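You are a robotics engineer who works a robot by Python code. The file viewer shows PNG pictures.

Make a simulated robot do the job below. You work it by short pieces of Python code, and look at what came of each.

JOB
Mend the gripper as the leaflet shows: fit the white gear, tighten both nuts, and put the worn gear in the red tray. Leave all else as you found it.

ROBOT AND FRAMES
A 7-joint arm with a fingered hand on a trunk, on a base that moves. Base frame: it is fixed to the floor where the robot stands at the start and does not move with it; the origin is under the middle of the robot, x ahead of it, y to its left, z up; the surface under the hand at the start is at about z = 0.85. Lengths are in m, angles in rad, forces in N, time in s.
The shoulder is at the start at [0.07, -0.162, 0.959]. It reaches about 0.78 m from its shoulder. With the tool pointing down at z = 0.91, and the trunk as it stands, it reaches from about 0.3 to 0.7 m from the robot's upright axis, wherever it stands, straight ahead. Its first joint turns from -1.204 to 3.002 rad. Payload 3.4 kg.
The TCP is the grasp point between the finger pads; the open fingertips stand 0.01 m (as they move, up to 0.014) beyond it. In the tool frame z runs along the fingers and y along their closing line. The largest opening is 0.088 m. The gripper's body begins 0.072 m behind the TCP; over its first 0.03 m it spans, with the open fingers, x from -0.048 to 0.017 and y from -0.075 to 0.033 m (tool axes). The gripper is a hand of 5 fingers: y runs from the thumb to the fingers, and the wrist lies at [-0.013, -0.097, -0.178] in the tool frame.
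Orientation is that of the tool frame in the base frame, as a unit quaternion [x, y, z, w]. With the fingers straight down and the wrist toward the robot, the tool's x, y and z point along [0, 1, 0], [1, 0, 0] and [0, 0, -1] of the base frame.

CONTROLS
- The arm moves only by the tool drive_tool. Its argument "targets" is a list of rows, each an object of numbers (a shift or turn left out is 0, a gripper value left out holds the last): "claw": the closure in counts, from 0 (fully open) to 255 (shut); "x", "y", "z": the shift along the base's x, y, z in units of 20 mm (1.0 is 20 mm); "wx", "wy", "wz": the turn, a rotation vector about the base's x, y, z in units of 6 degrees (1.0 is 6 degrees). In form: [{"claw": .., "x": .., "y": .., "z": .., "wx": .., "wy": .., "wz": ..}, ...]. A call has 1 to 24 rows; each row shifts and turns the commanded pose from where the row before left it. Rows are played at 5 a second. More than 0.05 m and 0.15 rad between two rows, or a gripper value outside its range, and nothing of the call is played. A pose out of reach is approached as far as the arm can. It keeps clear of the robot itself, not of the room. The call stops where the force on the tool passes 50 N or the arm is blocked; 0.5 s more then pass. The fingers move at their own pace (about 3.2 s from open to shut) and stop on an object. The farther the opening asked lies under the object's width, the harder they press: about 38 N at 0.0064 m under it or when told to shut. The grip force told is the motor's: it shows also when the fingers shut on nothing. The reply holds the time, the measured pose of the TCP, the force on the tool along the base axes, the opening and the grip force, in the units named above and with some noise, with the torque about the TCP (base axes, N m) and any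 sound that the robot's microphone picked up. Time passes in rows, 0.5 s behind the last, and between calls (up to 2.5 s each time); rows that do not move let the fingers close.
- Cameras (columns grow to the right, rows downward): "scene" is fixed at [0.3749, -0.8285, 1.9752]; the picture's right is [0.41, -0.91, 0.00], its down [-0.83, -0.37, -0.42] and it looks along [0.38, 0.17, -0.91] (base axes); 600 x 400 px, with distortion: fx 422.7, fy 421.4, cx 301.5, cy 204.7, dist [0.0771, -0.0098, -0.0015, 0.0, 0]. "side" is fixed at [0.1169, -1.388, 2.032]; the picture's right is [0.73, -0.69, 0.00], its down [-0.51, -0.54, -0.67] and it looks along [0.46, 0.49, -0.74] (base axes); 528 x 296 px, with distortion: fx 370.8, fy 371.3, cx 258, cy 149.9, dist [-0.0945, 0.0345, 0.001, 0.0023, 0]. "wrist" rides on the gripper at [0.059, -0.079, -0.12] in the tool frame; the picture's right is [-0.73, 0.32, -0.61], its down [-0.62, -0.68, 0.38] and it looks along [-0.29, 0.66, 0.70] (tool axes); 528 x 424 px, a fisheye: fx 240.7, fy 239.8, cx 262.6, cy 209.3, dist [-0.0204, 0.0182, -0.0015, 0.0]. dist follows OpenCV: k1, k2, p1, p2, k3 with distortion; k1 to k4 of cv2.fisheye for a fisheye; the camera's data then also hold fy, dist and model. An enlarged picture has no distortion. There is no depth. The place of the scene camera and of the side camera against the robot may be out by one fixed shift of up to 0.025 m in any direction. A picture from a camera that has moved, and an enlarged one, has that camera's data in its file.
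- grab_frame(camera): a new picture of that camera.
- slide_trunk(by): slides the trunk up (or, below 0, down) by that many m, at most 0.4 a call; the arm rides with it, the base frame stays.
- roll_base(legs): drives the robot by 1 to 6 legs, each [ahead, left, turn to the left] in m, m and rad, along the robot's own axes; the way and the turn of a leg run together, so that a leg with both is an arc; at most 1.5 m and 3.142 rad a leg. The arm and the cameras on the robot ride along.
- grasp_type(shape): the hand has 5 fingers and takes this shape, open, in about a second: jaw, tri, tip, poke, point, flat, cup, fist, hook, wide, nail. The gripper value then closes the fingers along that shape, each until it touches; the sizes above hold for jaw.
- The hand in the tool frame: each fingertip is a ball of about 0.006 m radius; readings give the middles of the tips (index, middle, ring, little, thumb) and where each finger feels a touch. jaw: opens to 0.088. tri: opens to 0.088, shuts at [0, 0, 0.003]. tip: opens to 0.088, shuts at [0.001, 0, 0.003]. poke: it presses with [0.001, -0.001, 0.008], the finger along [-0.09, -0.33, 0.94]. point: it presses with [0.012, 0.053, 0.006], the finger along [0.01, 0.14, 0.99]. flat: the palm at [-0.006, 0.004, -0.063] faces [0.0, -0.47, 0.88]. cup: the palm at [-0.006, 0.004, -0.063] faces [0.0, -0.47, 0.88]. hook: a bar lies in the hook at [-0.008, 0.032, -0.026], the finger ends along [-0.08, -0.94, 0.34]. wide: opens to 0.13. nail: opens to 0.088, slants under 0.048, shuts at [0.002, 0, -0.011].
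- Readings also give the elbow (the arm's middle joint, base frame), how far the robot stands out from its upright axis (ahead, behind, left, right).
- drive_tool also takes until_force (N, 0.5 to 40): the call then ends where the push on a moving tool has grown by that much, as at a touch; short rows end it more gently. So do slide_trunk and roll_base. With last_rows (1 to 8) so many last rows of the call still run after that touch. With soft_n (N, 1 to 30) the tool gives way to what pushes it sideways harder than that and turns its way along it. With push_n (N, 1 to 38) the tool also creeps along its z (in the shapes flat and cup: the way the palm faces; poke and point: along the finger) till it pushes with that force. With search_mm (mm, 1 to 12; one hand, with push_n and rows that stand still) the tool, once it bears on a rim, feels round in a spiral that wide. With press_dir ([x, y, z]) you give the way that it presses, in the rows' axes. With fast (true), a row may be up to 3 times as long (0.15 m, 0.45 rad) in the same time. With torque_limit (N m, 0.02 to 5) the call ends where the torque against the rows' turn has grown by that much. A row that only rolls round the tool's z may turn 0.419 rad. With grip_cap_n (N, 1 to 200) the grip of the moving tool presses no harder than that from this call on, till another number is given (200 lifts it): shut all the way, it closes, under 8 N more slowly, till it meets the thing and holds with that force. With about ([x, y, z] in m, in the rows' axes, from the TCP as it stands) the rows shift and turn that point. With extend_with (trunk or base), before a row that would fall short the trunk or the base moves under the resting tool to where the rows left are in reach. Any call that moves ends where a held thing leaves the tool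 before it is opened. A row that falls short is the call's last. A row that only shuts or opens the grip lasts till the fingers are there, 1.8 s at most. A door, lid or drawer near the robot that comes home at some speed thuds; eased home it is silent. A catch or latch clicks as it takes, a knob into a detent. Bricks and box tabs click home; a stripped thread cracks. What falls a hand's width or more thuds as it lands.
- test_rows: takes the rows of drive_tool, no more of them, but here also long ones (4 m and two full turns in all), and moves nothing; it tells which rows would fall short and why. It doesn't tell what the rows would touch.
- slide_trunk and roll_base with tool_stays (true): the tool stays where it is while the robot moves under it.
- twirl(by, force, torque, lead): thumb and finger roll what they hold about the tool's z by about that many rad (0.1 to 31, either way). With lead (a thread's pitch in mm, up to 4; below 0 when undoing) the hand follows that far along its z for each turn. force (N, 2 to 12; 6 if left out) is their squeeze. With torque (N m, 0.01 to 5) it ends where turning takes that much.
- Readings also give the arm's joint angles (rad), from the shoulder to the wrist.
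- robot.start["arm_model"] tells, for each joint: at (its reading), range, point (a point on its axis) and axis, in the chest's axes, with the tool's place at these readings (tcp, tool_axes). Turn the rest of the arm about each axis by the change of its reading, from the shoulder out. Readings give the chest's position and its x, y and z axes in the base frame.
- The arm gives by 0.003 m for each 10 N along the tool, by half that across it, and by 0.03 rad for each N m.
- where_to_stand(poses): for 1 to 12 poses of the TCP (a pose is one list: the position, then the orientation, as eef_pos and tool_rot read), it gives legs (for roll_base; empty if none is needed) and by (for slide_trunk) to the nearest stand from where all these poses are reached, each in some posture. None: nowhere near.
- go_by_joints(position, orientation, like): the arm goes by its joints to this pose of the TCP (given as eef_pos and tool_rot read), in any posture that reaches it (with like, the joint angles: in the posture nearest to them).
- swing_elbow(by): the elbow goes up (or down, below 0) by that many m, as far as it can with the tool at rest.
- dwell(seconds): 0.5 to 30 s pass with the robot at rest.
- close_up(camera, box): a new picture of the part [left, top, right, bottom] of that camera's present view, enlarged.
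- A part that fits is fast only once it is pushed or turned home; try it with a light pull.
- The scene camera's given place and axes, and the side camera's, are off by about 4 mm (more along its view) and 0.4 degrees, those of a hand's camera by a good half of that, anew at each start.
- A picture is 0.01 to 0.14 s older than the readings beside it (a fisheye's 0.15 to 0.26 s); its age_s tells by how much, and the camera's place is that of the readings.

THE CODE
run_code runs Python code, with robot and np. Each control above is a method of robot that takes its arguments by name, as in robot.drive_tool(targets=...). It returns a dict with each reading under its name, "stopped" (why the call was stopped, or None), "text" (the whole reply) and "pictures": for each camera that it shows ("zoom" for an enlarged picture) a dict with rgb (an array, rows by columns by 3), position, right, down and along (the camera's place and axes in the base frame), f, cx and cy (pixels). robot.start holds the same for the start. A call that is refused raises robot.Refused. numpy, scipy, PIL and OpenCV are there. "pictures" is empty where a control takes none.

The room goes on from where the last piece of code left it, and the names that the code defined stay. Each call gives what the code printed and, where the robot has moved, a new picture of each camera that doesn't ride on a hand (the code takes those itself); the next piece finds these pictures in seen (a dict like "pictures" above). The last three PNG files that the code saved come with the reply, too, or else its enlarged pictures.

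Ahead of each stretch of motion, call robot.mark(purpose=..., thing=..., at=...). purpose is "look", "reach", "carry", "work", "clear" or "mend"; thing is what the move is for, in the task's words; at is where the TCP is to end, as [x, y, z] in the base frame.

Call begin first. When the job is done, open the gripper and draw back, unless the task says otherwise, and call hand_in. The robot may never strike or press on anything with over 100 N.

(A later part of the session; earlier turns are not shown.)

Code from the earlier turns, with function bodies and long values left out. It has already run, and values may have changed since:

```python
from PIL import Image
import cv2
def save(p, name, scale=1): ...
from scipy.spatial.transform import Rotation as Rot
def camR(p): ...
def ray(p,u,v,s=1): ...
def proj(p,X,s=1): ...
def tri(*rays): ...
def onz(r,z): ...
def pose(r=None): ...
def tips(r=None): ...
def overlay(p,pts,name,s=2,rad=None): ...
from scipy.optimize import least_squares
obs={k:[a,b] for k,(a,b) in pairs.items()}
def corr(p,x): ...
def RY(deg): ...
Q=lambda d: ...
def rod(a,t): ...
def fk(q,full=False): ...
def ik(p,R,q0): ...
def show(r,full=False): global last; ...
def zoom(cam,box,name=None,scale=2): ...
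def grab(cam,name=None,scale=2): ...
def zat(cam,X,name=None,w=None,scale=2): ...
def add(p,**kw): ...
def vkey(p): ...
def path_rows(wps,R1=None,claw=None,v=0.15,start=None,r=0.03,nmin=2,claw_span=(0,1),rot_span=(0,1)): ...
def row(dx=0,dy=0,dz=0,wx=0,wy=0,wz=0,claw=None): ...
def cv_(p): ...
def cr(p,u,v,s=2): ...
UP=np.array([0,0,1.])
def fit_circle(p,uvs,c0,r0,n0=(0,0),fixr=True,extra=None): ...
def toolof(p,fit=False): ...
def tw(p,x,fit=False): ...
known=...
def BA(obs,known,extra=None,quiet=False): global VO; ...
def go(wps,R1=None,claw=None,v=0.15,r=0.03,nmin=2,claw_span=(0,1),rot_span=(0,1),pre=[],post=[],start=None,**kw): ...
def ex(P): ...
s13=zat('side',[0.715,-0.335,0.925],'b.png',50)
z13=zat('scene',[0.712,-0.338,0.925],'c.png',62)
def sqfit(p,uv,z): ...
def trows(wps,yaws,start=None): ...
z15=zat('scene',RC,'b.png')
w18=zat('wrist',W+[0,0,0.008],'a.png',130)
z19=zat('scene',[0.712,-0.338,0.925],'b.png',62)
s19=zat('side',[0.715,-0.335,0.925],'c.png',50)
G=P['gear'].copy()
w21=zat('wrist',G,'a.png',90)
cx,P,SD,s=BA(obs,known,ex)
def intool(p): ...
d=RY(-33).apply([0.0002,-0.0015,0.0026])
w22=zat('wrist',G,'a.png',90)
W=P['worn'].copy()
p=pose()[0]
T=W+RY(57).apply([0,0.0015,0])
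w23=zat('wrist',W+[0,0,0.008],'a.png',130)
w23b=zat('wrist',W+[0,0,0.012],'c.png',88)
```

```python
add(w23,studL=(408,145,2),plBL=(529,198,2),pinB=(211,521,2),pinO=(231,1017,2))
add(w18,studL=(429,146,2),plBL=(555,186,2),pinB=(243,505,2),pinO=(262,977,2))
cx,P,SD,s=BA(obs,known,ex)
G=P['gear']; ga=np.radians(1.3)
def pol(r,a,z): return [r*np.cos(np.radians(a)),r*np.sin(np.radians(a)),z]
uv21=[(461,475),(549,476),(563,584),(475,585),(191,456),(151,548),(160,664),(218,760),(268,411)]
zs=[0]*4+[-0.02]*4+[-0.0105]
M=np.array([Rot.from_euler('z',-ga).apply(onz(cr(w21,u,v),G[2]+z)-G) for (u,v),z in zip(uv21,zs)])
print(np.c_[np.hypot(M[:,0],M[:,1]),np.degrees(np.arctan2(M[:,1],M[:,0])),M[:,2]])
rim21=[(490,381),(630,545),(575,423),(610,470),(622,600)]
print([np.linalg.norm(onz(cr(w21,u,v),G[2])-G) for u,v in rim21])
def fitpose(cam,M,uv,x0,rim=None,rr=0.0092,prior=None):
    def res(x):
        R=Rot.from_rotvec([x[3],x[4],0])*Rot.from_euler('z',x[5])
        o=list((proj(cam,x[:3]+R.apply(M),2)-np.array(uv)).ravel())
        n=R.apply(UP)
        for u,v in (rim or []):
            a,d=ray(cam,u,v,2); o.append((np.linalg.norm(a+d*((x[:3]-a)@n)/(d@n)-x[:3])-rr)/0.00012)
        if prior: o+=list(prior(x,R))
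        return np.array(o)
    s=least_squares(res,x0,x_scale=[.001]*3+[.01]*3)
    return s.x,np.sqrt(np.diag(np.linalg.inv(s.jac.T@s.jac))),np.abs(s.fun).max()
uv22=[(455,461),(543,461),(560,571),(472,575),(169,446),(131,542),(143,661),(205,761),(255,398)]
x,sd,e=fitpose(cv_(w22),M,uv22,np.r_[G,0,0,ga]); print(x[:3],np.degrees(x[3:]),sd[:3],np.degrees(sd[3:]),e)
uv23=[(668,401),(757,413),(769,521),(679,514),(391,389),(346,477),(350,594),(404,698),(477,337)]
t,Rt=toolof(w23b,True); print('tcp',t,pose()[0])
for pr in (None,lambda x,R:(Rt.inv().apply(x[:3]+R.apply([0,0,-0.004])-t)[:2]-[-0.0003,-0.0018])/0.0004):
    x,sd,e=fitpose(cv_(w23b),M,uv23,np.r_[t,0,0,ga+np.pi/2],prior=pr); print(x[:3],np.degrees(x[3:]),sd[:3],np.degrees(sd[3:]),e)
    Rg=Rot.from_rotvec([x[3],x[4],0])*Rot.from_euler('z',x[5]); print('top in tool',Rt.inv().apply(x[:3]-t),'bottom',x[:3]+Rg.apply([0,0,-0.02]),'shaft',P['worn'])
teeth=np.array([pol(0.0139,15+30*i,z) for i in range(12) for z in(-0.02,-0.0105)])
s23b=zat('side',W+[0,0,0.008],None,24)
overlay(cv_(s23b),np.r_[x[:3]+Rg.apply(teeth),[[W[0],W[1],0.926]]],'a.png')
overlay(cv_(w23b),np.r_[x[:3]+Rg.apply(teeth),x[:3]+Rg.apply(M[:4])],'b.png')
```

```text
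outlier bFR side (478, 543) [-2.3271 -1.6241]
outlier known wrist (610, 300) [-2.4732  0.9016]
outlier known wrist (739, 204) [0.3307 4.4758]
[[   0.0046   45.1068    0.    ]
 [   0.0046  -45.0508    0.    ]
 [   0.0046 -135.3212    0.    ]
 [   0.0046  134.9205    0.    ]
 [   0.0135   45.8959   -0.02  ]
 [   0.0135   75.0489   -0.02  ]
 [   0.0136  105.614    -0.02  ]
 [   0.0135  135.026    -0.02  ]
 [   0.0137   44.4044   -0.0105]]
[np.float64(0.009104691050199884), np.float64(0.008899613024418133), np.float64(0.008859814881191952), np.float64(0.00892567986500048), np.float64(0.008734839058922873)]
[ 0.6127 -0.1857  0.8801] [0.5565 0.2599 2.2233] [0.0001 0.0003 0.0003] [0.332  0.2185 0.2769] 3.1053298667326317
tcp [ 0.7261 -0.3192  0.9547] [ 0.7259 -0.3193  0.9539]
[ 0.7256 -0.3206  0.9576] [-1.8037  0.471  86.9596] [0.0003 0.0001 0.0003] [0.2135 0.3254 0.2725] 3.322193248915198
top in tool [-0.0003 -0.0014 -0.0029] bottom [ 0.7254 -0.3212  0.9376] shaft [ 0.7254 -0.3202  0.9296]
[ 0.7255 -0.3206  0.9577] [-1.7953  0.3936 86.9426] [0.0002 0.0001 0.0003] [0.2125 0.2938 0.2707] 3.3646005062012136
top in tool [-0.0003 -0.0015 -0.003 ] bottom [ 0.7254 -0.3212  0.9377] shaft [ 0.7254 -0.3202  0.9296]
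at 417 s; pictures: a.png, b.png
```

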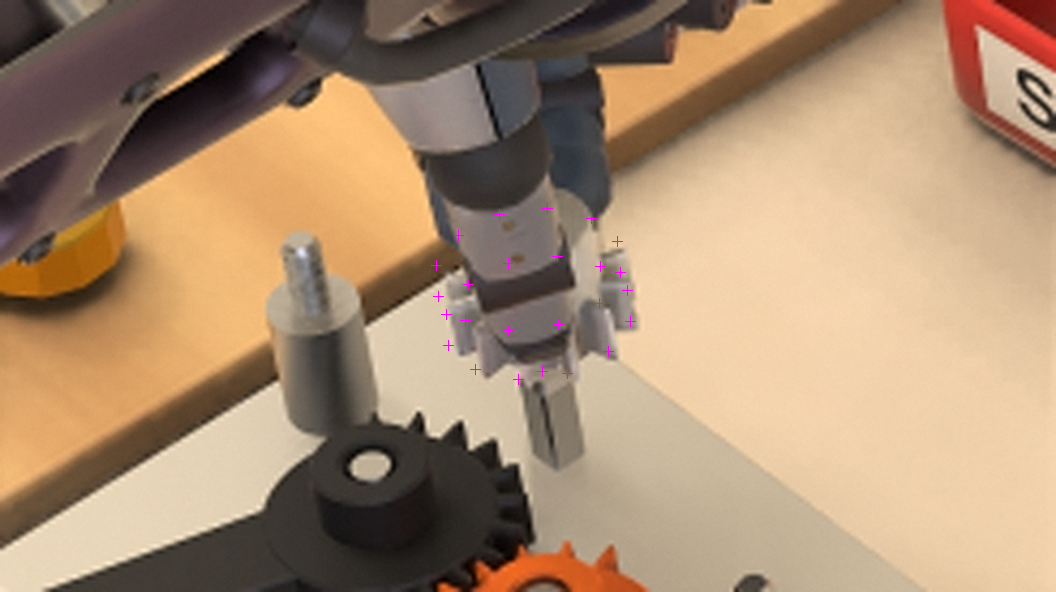

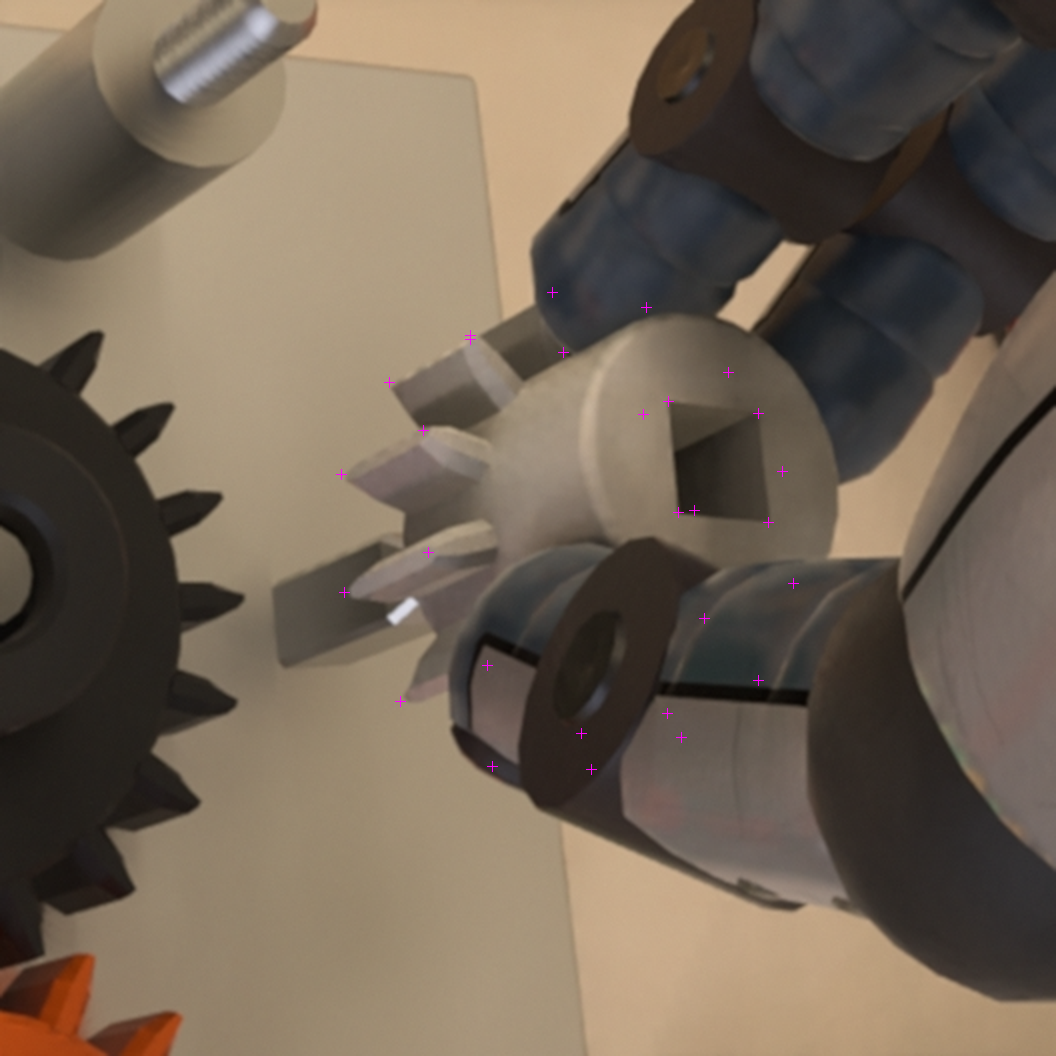

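```python
tb=np.array([pol(0.0137,15+30*i,-0.02) for i in range(12)])
pp=proj(cv_(s23b),x[:3]+Rg.apply(tb),2)
suv=np.array([(460,353),(485,377),(615,360),(637,328)])
ii=[np.argmin(np.linalg.norm(pp+[9,8]-q,axis=1)) for q in suv]; print(ii)
pr=lambda x,R:((proj(cv_(s23b),x[:3]+R.apply(tb[ii]),2)-suv)/0.7).ravel()
x,sd,e=fitpose(cv_(w23b),M,uv23,x,prior=pr); print(x[:3],np.degrees(x[3:]),sd[:3],np.degrees(sd[3:]),e,pr(x,Rot.from_rotvec([x[3],x[4],0])*Rot.from_euler('z',x[5]))*0.7)
Rg=Rot.from_rotvec([x[3],x[4],0])*Rot.from_euler('z',x[5]); Bt=x[:3]+Rg.apply([0,0,-0.02]); print('top in tool',Rt.inv().apply(x[:3]-t),'bottom',Bt,'shaft',P['worn'])
print('shaft yaw from base edge',[np.degrees(np.arctan2(*(onz(cr(p_,*a),0.9095)-onz(cr(p_,*b),0.9095))[1::-1])) for p_,a,b in [(w23b,(272,588),(282,666)),(z19,(551,346),(586,360)),(z19,(586,360),(604,326))]], np.linalg.norm(onz(cr(w23b,272,588),0.9095)-onz(cr(w23b,282,666),0.9095)))
```

```text
[np.int64(2), np.int64(3), np.int64(6), np.int64(7)]
[ 0.7277 -0.3198  0.9548] [-2.0513  2.1911 87.325 ] [0.0001 0.     0.0001] [0.1992 0.2107 0.2545] 4.51259164439242 [-1.7725 -2.3916 -0.3822 -3.1588  1.0642 -1.757   0.3179  1.4137]
top in tool [-0.0017  0.0004 -0.0001] bottom [ 0.7269 -0.3206  0.9348] shaft [ 0.7254 -0.3202  0.9296]
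shaft yaw from base edge [np.float64(95.21891818863378), np.float64(91.16009607394305), np.float64(-175.6304705167559)] 0.005421597800320946
at 417 s; pictures: none, as the robot has not moved
```

```python
ab=Bt-t
show(robot.drive_tool(targets=[row(-0.0013/3,0.0005/3,-0.002,2.0/3,-1.7/3,4.8/3)]*3+[row()],about=[float(a) for a in ab]))
w24=zat('wrist',W+[0,0,0.008],'a.png',130)
w24b=zat('wrist',W+[0,0,0.010],'c.png',88)
s24=zat('side',W+[0,0,0.008],'b.png',24)
```

```text
t: 418.4 | eef_pos: [0.724, -0.319, 0.9472] | wrist_force: [-0.2, 0.1, -0.1] | torque: [-0.03, 0.02, -0.02] | opening: 0.0107 | grasp_force: 7.0 | fingertips: [[0.0066, 0.009, 0.0045], [-0.007, 0.0096, 0.0033], [-0.0213, -0.0029, -0.0545], [-0.0308, -0.0043, -0.0589], [-0.0001, -0.015, 0.0027]] | touch: [[0.0047, 0.006, 0.0045], [-0.0042, 0.0074, 0.0049], -, -, [0.0003, -0.0121, 0.0025]] | joints allow a turn about the tool's z of: [2.793, -0.349] | rot [ 0.94 -2.64 62.56]
at 418 s; pictures: scene, side, a.png, c.png, b.png
```

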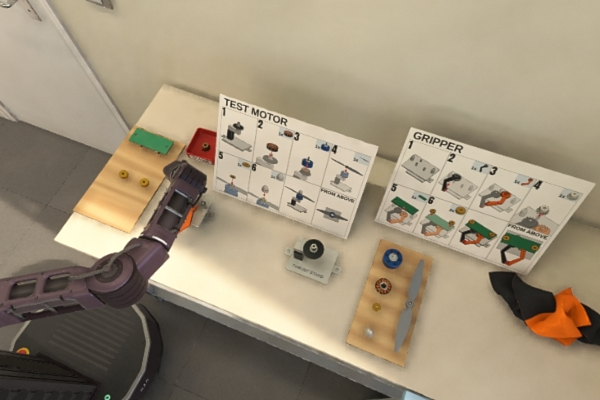

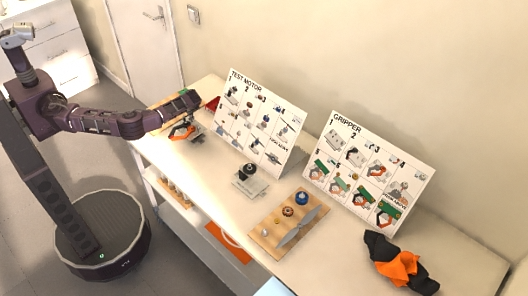

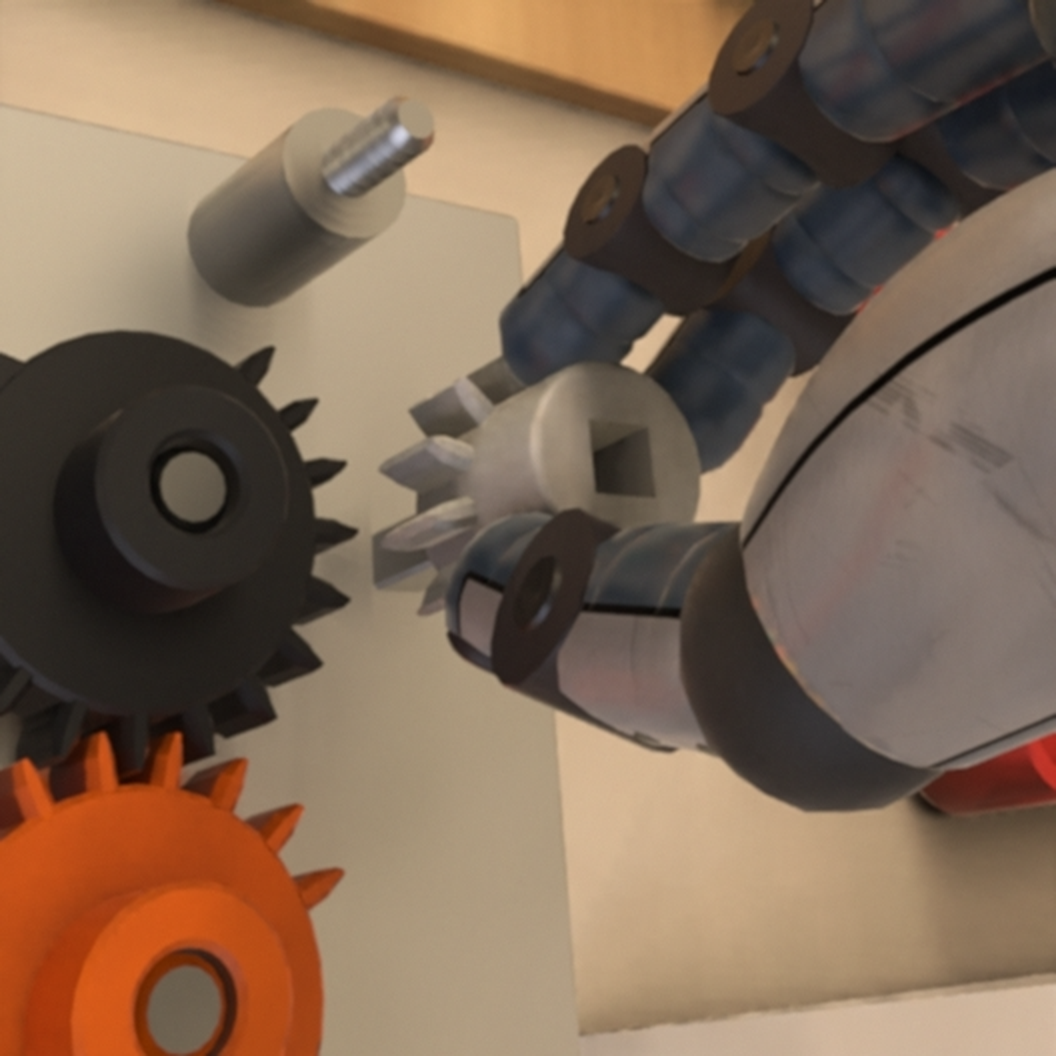

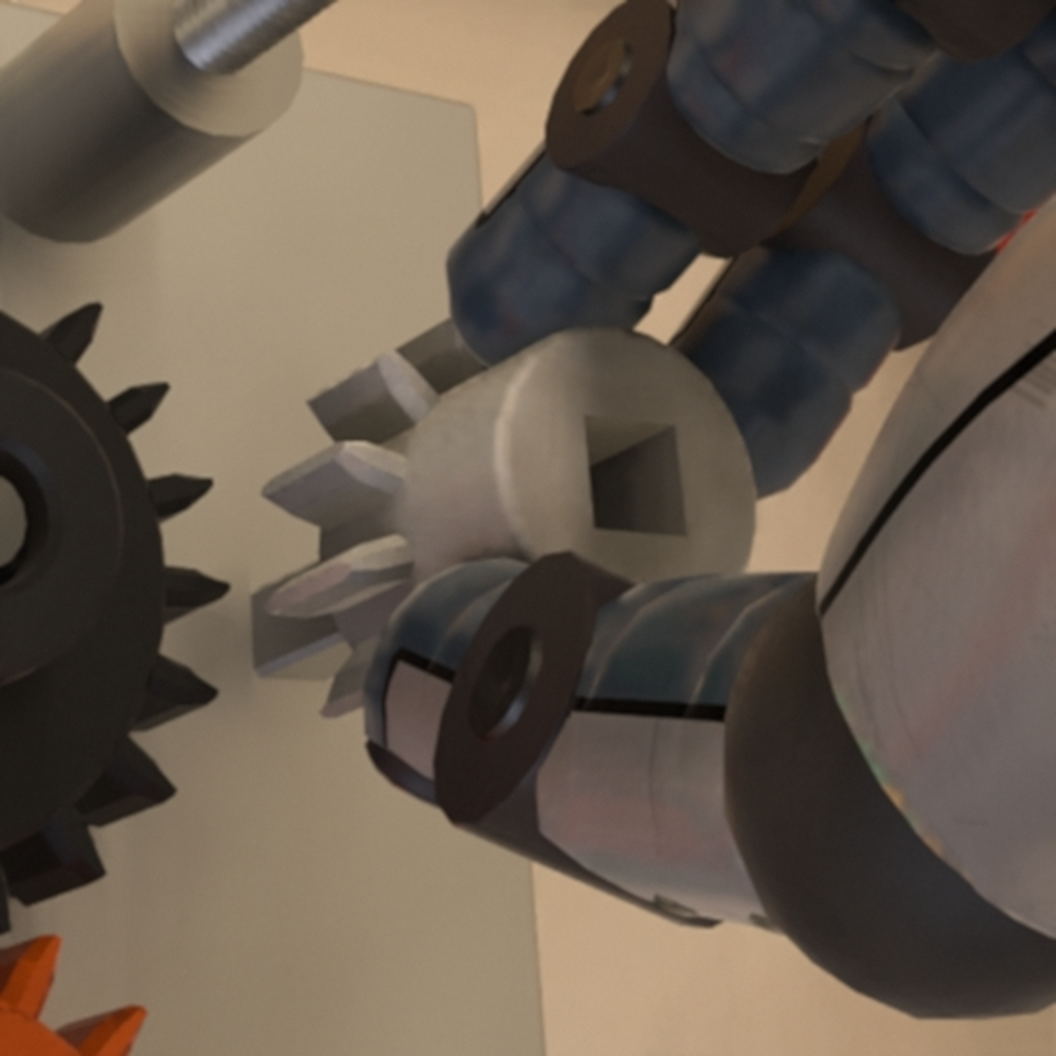

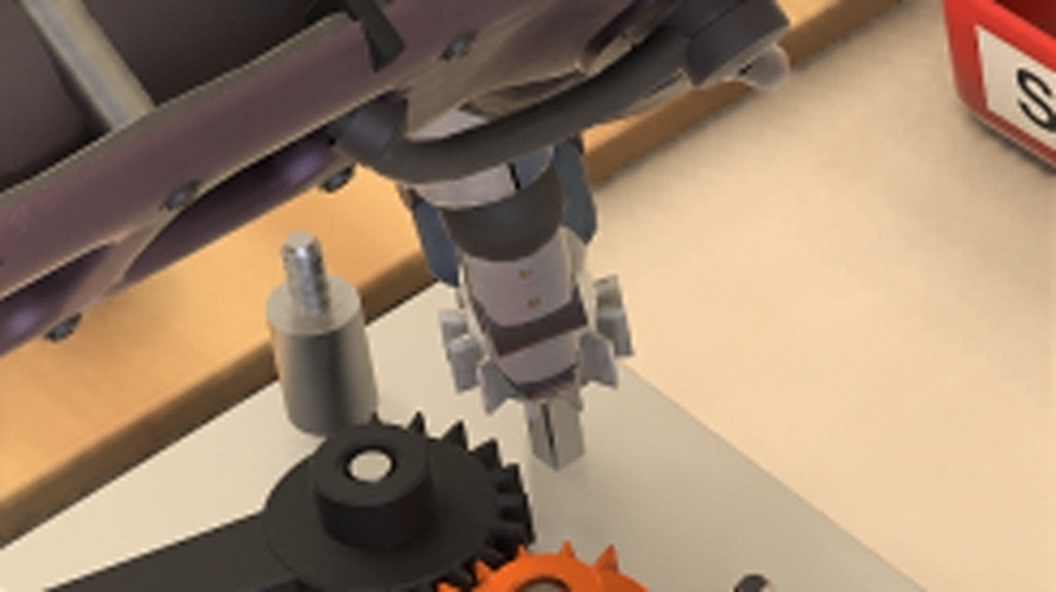

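```python
add(w24,studL=(416,119,2),plBL=(517,217,2),pinB=(192,485,2),pinO=(186,1009,2))
cx,P,SD,s=BA(obs,known,ex)
uv24=[(584,415),(675,426),(686,536),(595,528),(307,404),(262,492),(266,610),(322,714),(392,351)]
suv=np.array([(458,390),(488,414),(617,387),(633,354)])
t,Rt=toolof(w24b,True)
for prr in (None,pr):
    x2,sd,e=fitpose(cv_(w24b),M,uv24,x,prior=prr); print(x2[:3],np.degrees(x2[3:]),e)
    Rg=Rot.from_rotvec([x2[3],x2[4],0])*Rot.from_euler('z',x2[5]); Bt=x2[:3]+Rg.apply([0,0,-0.02]); print('top in tool',Rt.inv().apply(x2[:3]-t),'bottom',Bt,'shaft',P['worn'],pr(x2,Rg)*0.7)
print(t)
```

```text
outlier bFR side (478, 543) [-2.3175 -1.6198]
outlier known wrist (610, 300) [-2.4713  0.9264]
outlier known wrist (739, 204) [0.3338 4.4997]
[ 0.724  -0.3207  0.9495] [ 0.2219 -1.8803 92.0359] 2.9004961847781487
top in tool [-0.0003 -0.0013 -0.0029] bottom [ 0.7246 -0.3206  0.9296] shaft [ 0.7255 -0.3202  0.9295] [-4.2197  2.4897 -4.4241  1.3812 -4.1756  1.8076 -3.07    2.3477]
[ 0.7243 -0.3205  0.949 ] [ 0.5773 -2.3066 92.5352] 4.3866432495464585
top in tool [-0.0006 -0.001  -0.0024] bottom [ 0.7251 -0.3203  0.9291] shaft [ 0.7255 -0.3202  0.9295] [-1.7641  3.0707 -1.6089  1.9401 -1.6866  1.2786 -1.0519  1.4464]
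[ 0.7244 -0.3193  0.9467]
at 418 s; pictures: none, as the robot has not moved
```

```python
ab=Bt-t
robot.mark(purpose='work',thing='white gear',at=[0.7255,-0.319,0.927])
show(robot.drive_tool(targets=[row(0.0003,0.0001,-0.0007,-0.15,1.0,0)]*2+[row(dz=-0.001)]*6+[row(dz=-0.0012)]*12,about=[float(a) for a in ab],until_force=3.0))
w25=zat('wrist',W+[0,0,0.004],'a.png',130)
s25=zat('side',W+[0,0,0.008],'b.png',24)
```

```text
t: 423.3 | eef_pos: [0.7258, -0.3173, 0.928] | wrist_force: [-0.8, 1.1, 2.5] | torque: [0.05, -0.02, 0.07] | opening: 0.0108 | grasp_force: 9.7 | fingertips: [[0.0077, 0.0074, 0.0027], [-0.008, 0.0091, 0.0028], [-0.0213, -0.0029, -0.0545], [-0.0308, -0.0043, -0.0589], [0.0012, -0.0155, 0.0029]] | touch: [[0.0068, 0.0048, 0.0036], [-0.008, 0.0066, 0.007], -, -, [0.0012, -0.0111, 0.0031]] | joints allow a turn about the tool's z of: [2.793, -0.349] | stopped in row 20: the force on the tool changed by as much as was asked; the commanded pose now lies on the row's line, as far along as the tool got | rot [ 1.88 -0.68 62.56]
at 423 s; pictures: scene, side, a.png, b.png
```

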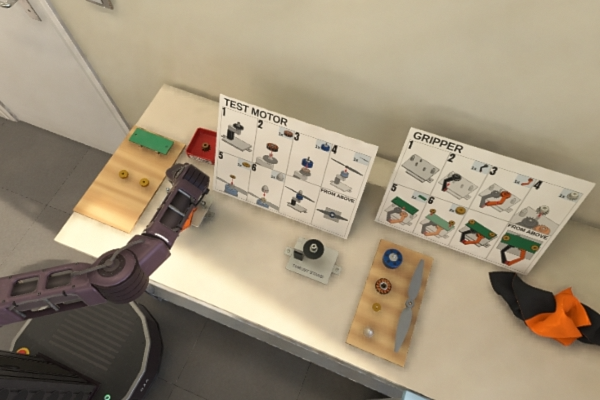

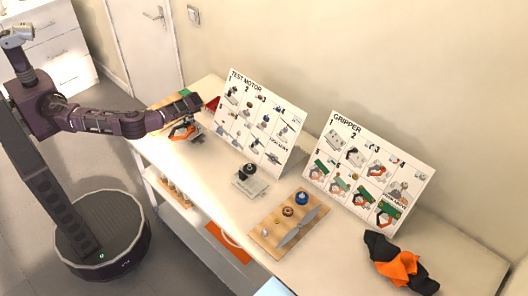

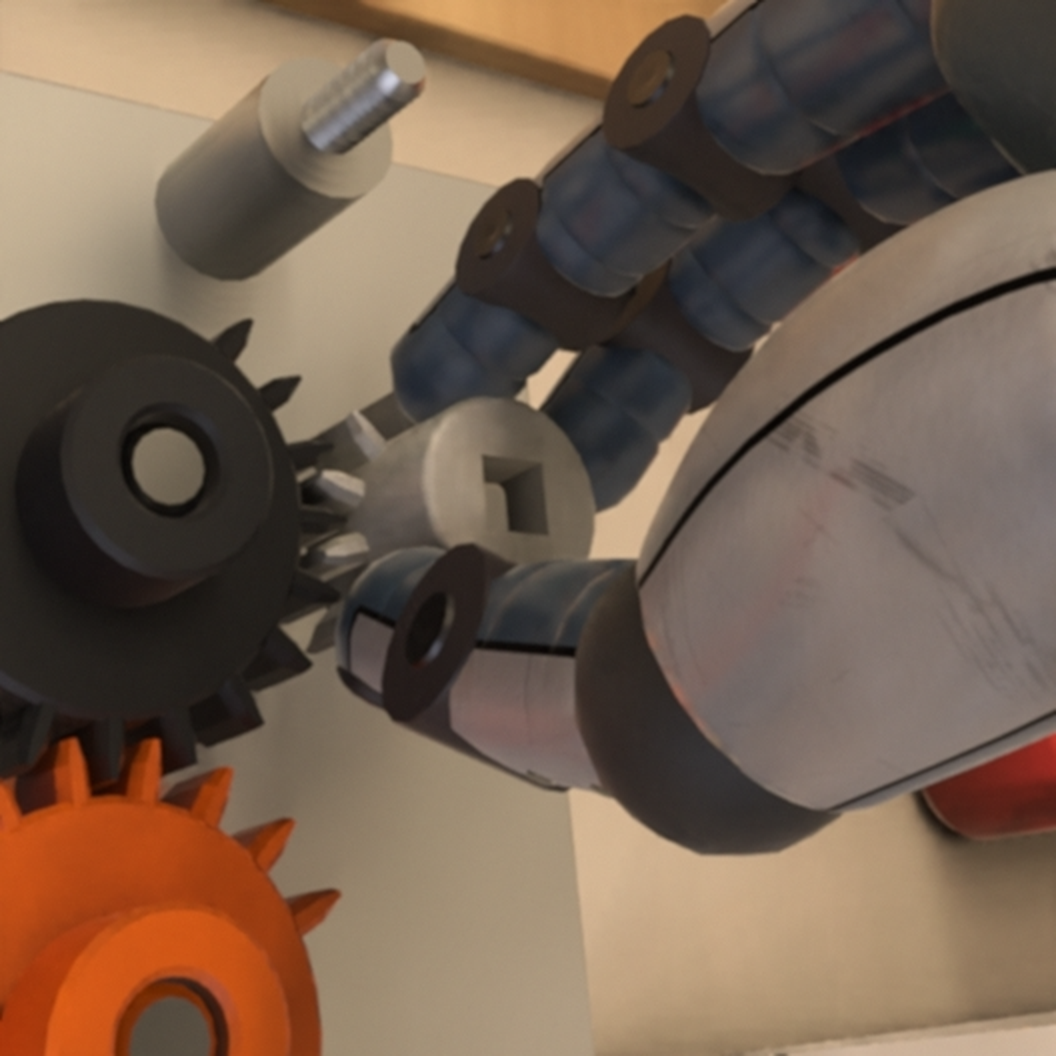

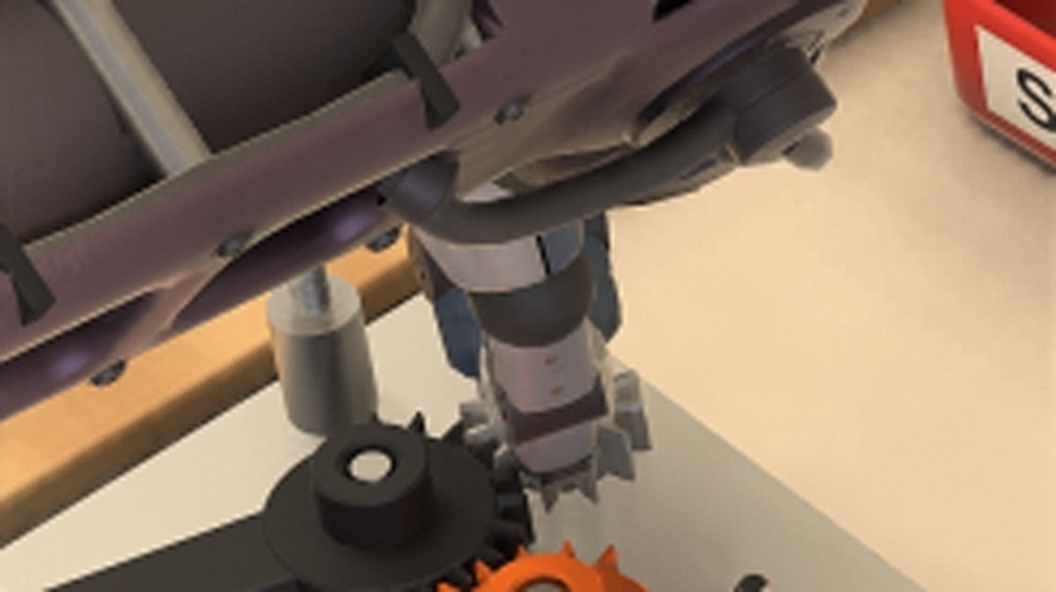

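```python
add(w25,studL=(406,63,2),pinB=(169,466,2),pinO=(172,1044,3))
cx,P,SD,s=BA(obs,known,ex)
print(P['worn'],tri((P['worn'],UP),cr(w25,515,494)))
show(robot.drive_tool(targets=[row(dz=-0.0005)]*6,until_force=4.0))
w26=zat('wrist',W+[0,0,0.004],'a.png',130)
s26=zat('side',W+[0,0,0.008],'b.png',24)
```

```text
outlier bFR side (478, 543) [-2.3173 -1.6221]
outlier known wrist (610, 300) [-2.4628  0.9197]
outlier known wrist (739, 204) [0.342  4.4933]
[ 0.7254 -0.3202  0.9296] (array([ 0.7254, -0.32  ,  0.9304]), [0.00015168079996399529, 0.00015168079996408527])
t: 424.9 | eef_pos: [0.7259, -0.3174, 0.9282] | wrist_force: [-1.3, -0.4, 1.7] | torque: [0.01, -0.01, 0.01] | opening: 0.0107 | grasp_force: 9.9 | fingertips: [[0.0067, 0.0095, 0.0047], [-0.0077, 0.0106, 0.004], [-0.0213, -0.0029, -0.0545], [-0.0308, -0.0043, -0.0589], [0.0012, -0.0155, 0.0029]] | touch: [[0.0053, 0.007, 0.005], [-0.0051, 0.0078, 0.007], -, -, [0.0012, -0.0108, 0.0027]] | joints allow a turn about the tool's z of: [2.793, -0.349] | stopped in row 5: the force on the tool changed by as much as was asked; the commanded pose now lies on the row's line, as far along as the tool got | rot [ 1.87 -0.68 62.45]
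at 425 s; pictures: scene, side, a.png, b.png
```

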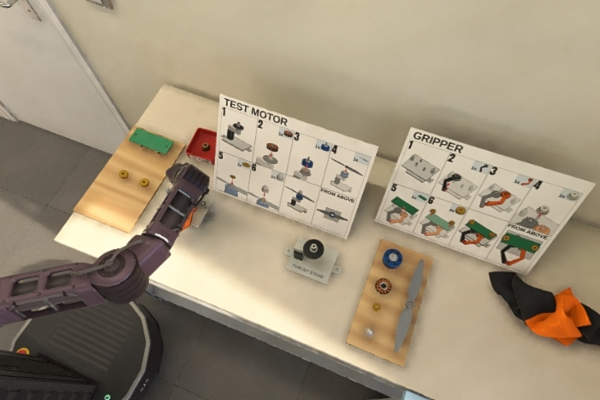

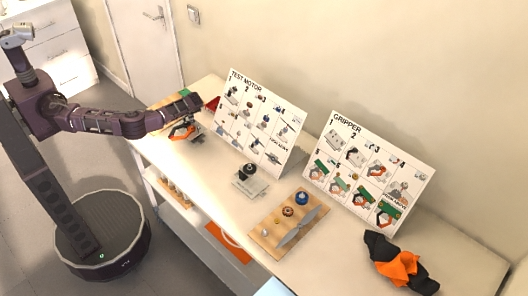

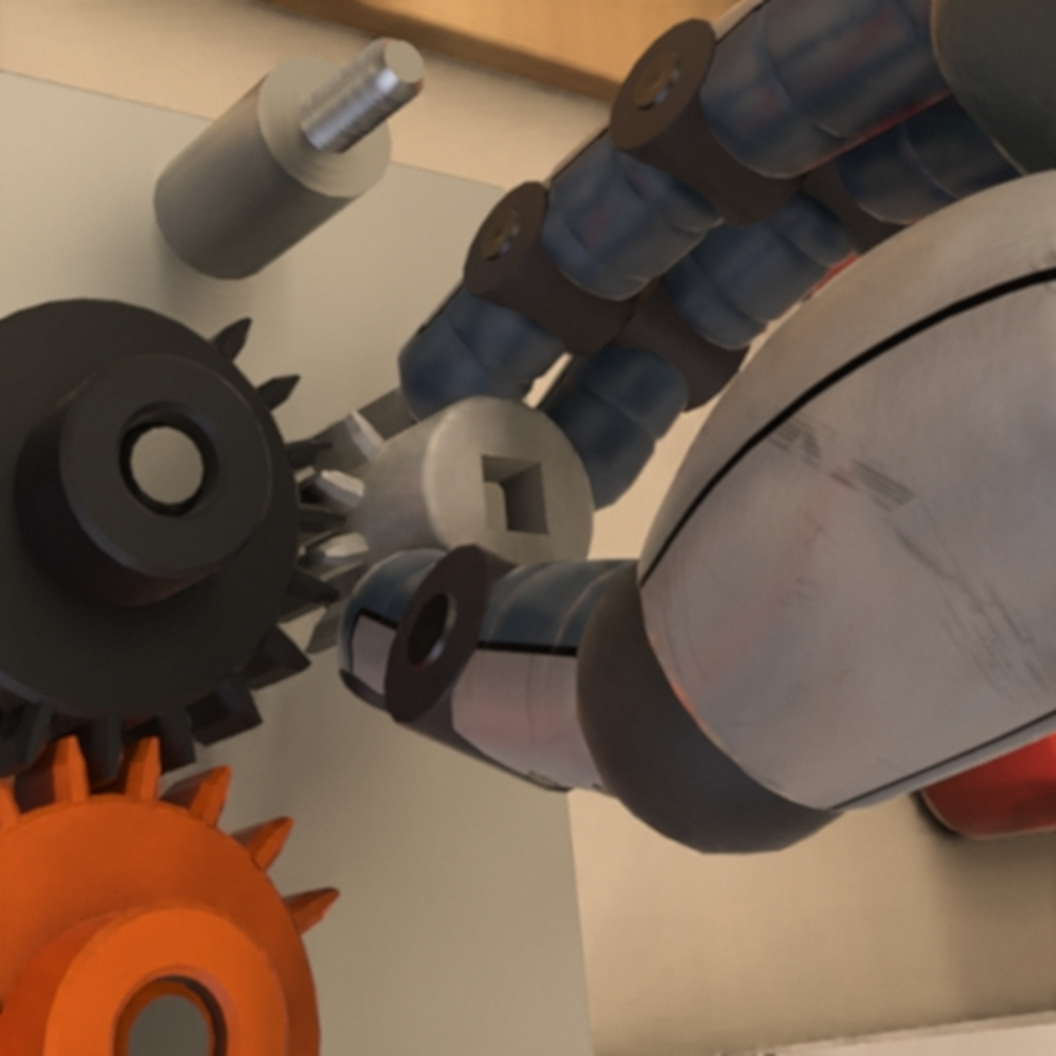

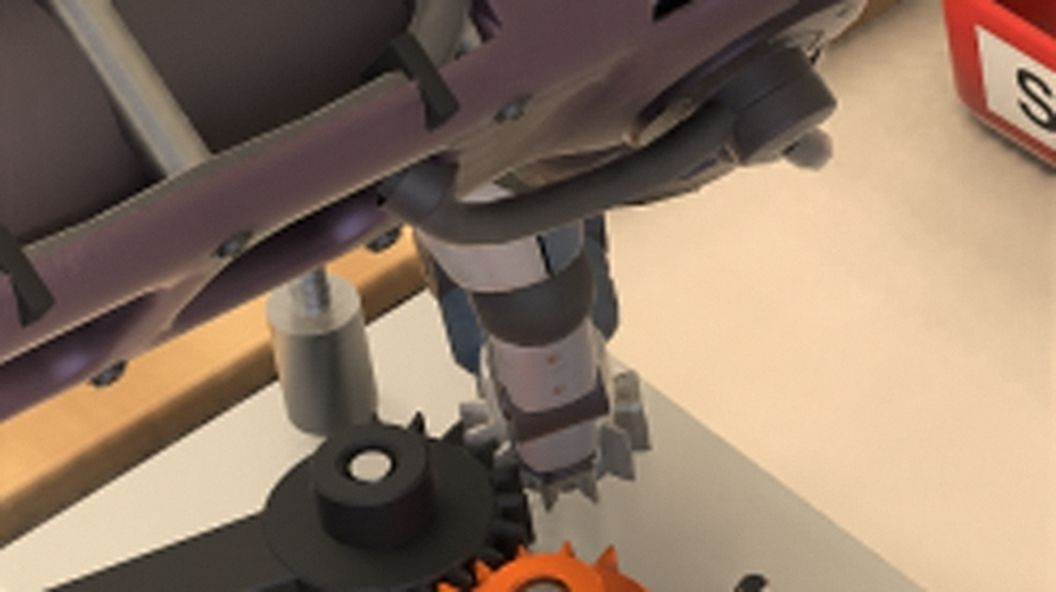

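```python
C2=np.array([onz(cr(z15,u,v),0.875) for u,v in [(336,380),(437,234),(860,393),(763,547)]]); CC2=C2.mean(0)
d=C2[0]+C2[1]-C2[2]-C2[3]; CY=np.degrees(np.arctan2(-d[0],d[1])); print(CC2,CY)
robot.mark(purpose='clear',thing='white gear',at=[0.726,-0.318,0.96])
show(robot.drive_tool(targets=[row(claw=165)]))
w27=zat('wrist',W+[0,0,0.004],'a.png',130)
robot.mark(purpose='reach',thing='green cover',at=[CC2[0],CC2[1],0.875])
p=pose()[0]
go([[p[0],p[1],0.985],[CC2[0],CC2[1],0.96],[CC2[0],CC2[1],0.90]],RY(CY),claw=65,claw_span=(0.35,1),v=0.11,r=0.03,rot_span=(0.15,0.9),post=[row()])
w28=zat('wrist',CC2,'b.png',200)
z28=zat('scene',[0.712,-0.338,0.925],'c.png',62)
s28=zat('side',[0.715,-0.335,0.925],None,50)
```

```text
[ 0.8491 -0.1241  0.875 ] 1.1279068743725522
t: 426.2 | eef_pos: [0.7255, -0.3188, 0.9275] | wrist_force: [-0.3, -0.3, 0.0] | mean force: [-0.09, 0.09, 0.83] | torque: [-0.05, -0.01, -0.02] | opening: 0.0326 | grasp_force: 0.1 | fingertips: [[0.0067, 0.0218, 0.0033], [-0.0074, 0.0228, 0.0034], [-0.0211, -0.0058, -0.0484], [-0.0314, -0.0061, -0.0541], [0.0002, -0.0229, 0.0028]] | joints allow a turn about the tool's z of: [2.793, -0.349] | rot [ 1.96 -0.77 62.56]
t: 430.2 | eef_pos: [0.8474, -0.1227, 0.9013] | wrist_force: [-0.6, 0.7, -0.2] | torque: [0.02, 0.0, -0.03] | opening: 0.0644 | grasp_force: 0.0 | fingertips: [[0.0076, 0.0377, 0.0027], [-0.0072, 0.0394, 0.0037], [-0.0215, -0.0063, -0.0464], [-0.03, -0.0072, -0.0521], [-0.0002, -0.0398, 0.0014]] | joints allow a turn about the tool's z of: [1.222, -1.047] | rot [-0.08  0.08  1.21]
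at 430 s; pictures: scene, side, a.png, b.png, c.png
```

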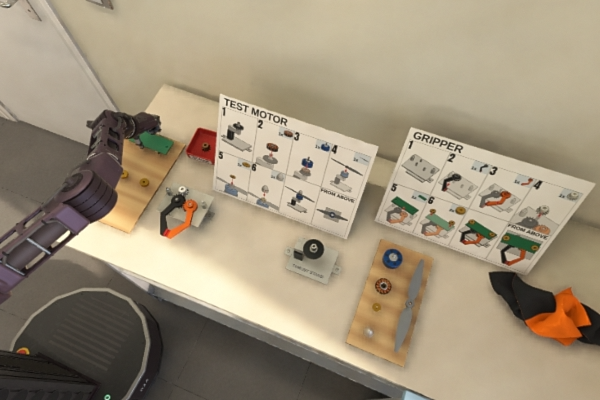

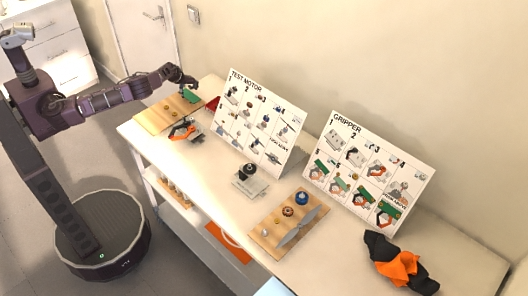

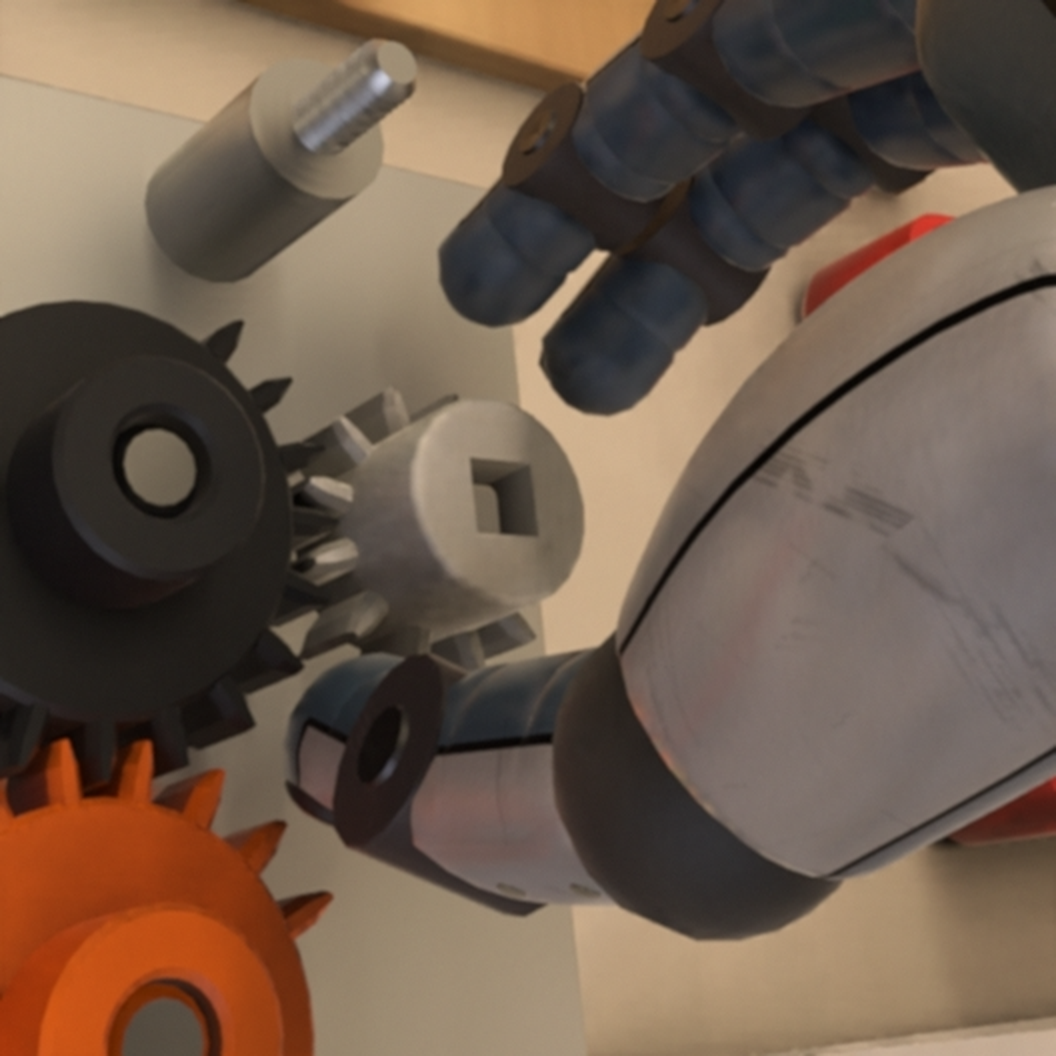

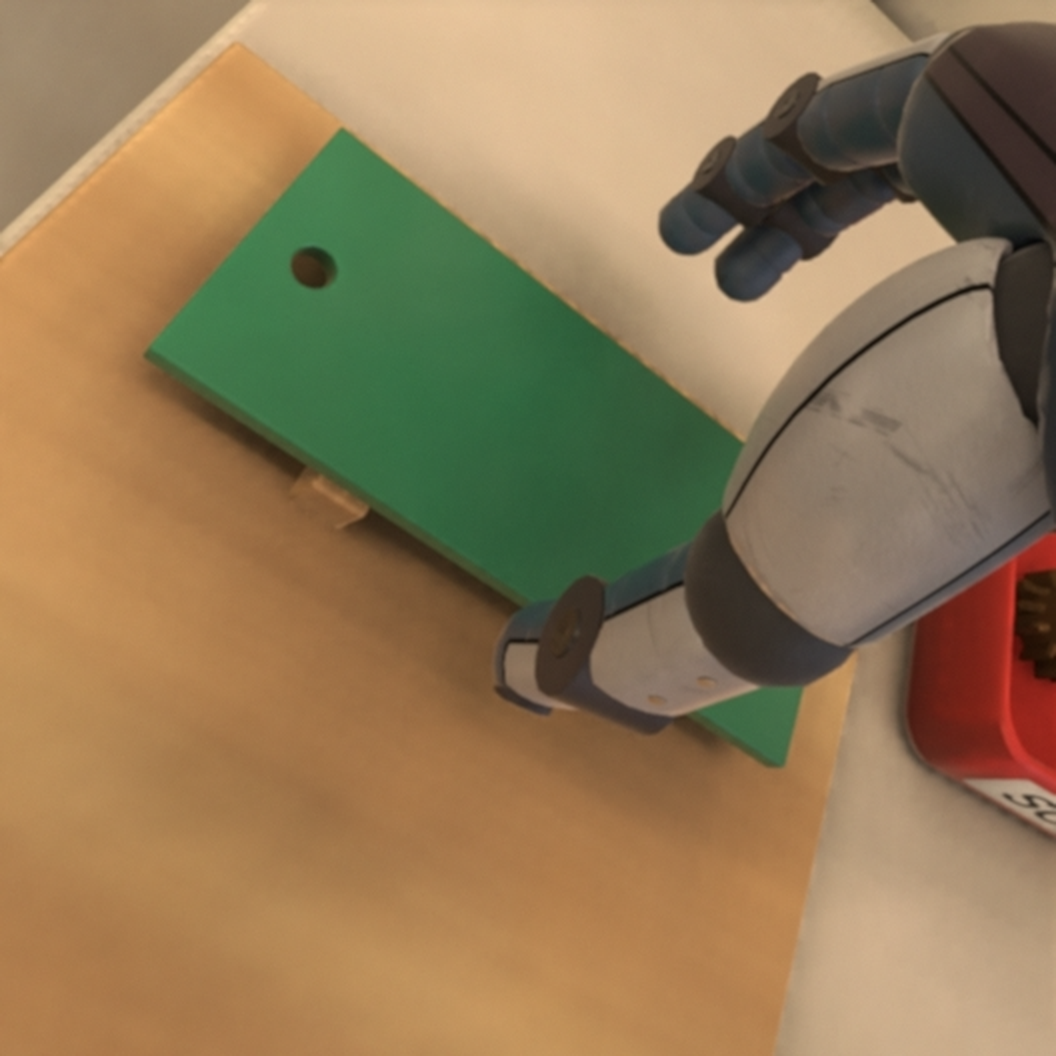

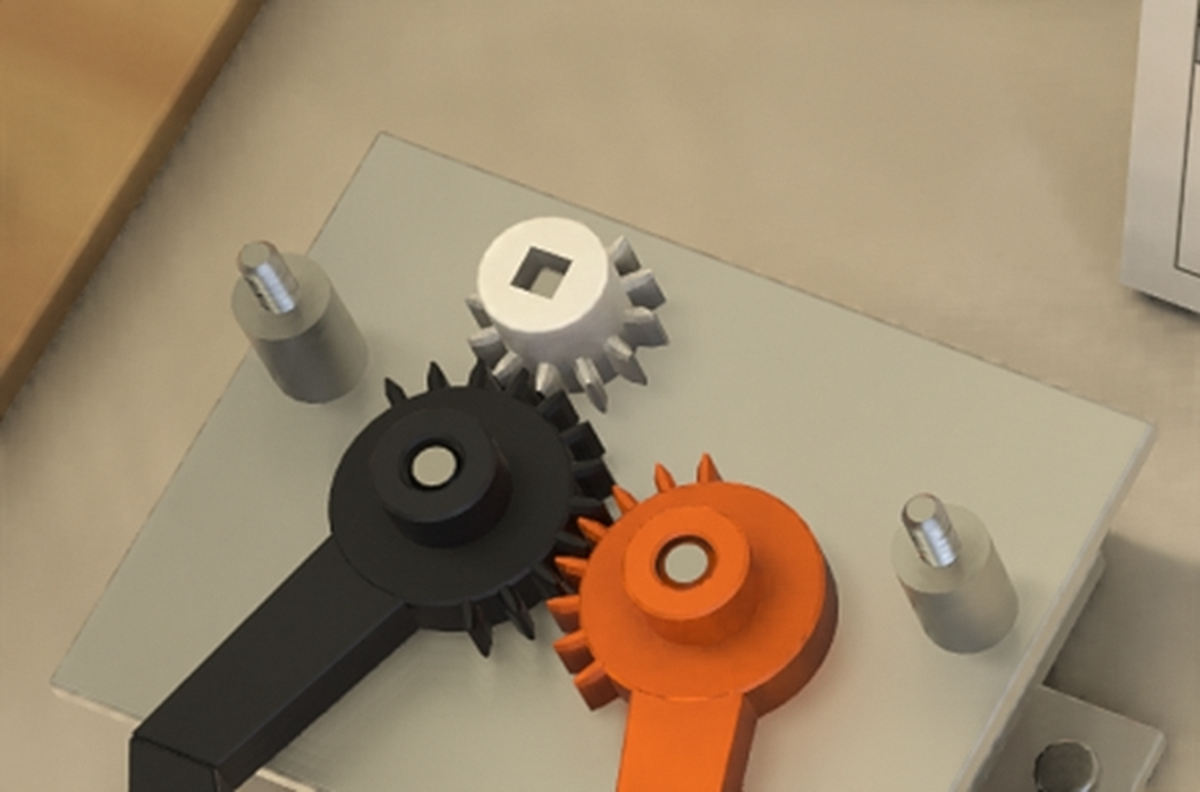

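```python
def crop(p,X,half,out=520):
    u,v=proj(cv_(p),X,1)[0]; k=half*p['f']/((np.array(X)-p['position'])@p['along'])
    A=np.array([[2*k/out,0,u-k],[0,2*k/out,v-k]])
    return cv2.warpAffine(p['rgb'],A,(out,out),flags=cv2.INTER_CUBIC|cv2.WARP_INVERSE_MAP)
def grid(im):
    im=im.copy(); im[::52,::4]=(255,0,255); im[::4,::52]=(255,0,255); return im
Xc=W+[0,0,-0.008]
Image.fromarray(np.vstack([np.hstack([grid(crop(p,Xc,0.02)) for p in (z13,z28,z19)]),np.hstack([grid(crop(p,Xc,0.02)) for p in (s13,s28,s19)])])).save('a.png')
print([ (p['f'],p['cx'],p['cy']) for p in (z13,z28,z19,s13,s28,s19)])
```

```text
[(4079.9, 1416.4, 286.3), (4079.9, 1416.4, 286.3), (4079.9, 1416.4, 286.3), (3854.0, 965.2, 450.1), (3854.0, 965.2, 450.1), (3744.9, 945.3, 436.2)]
at 430 s; pictures: a.png
```

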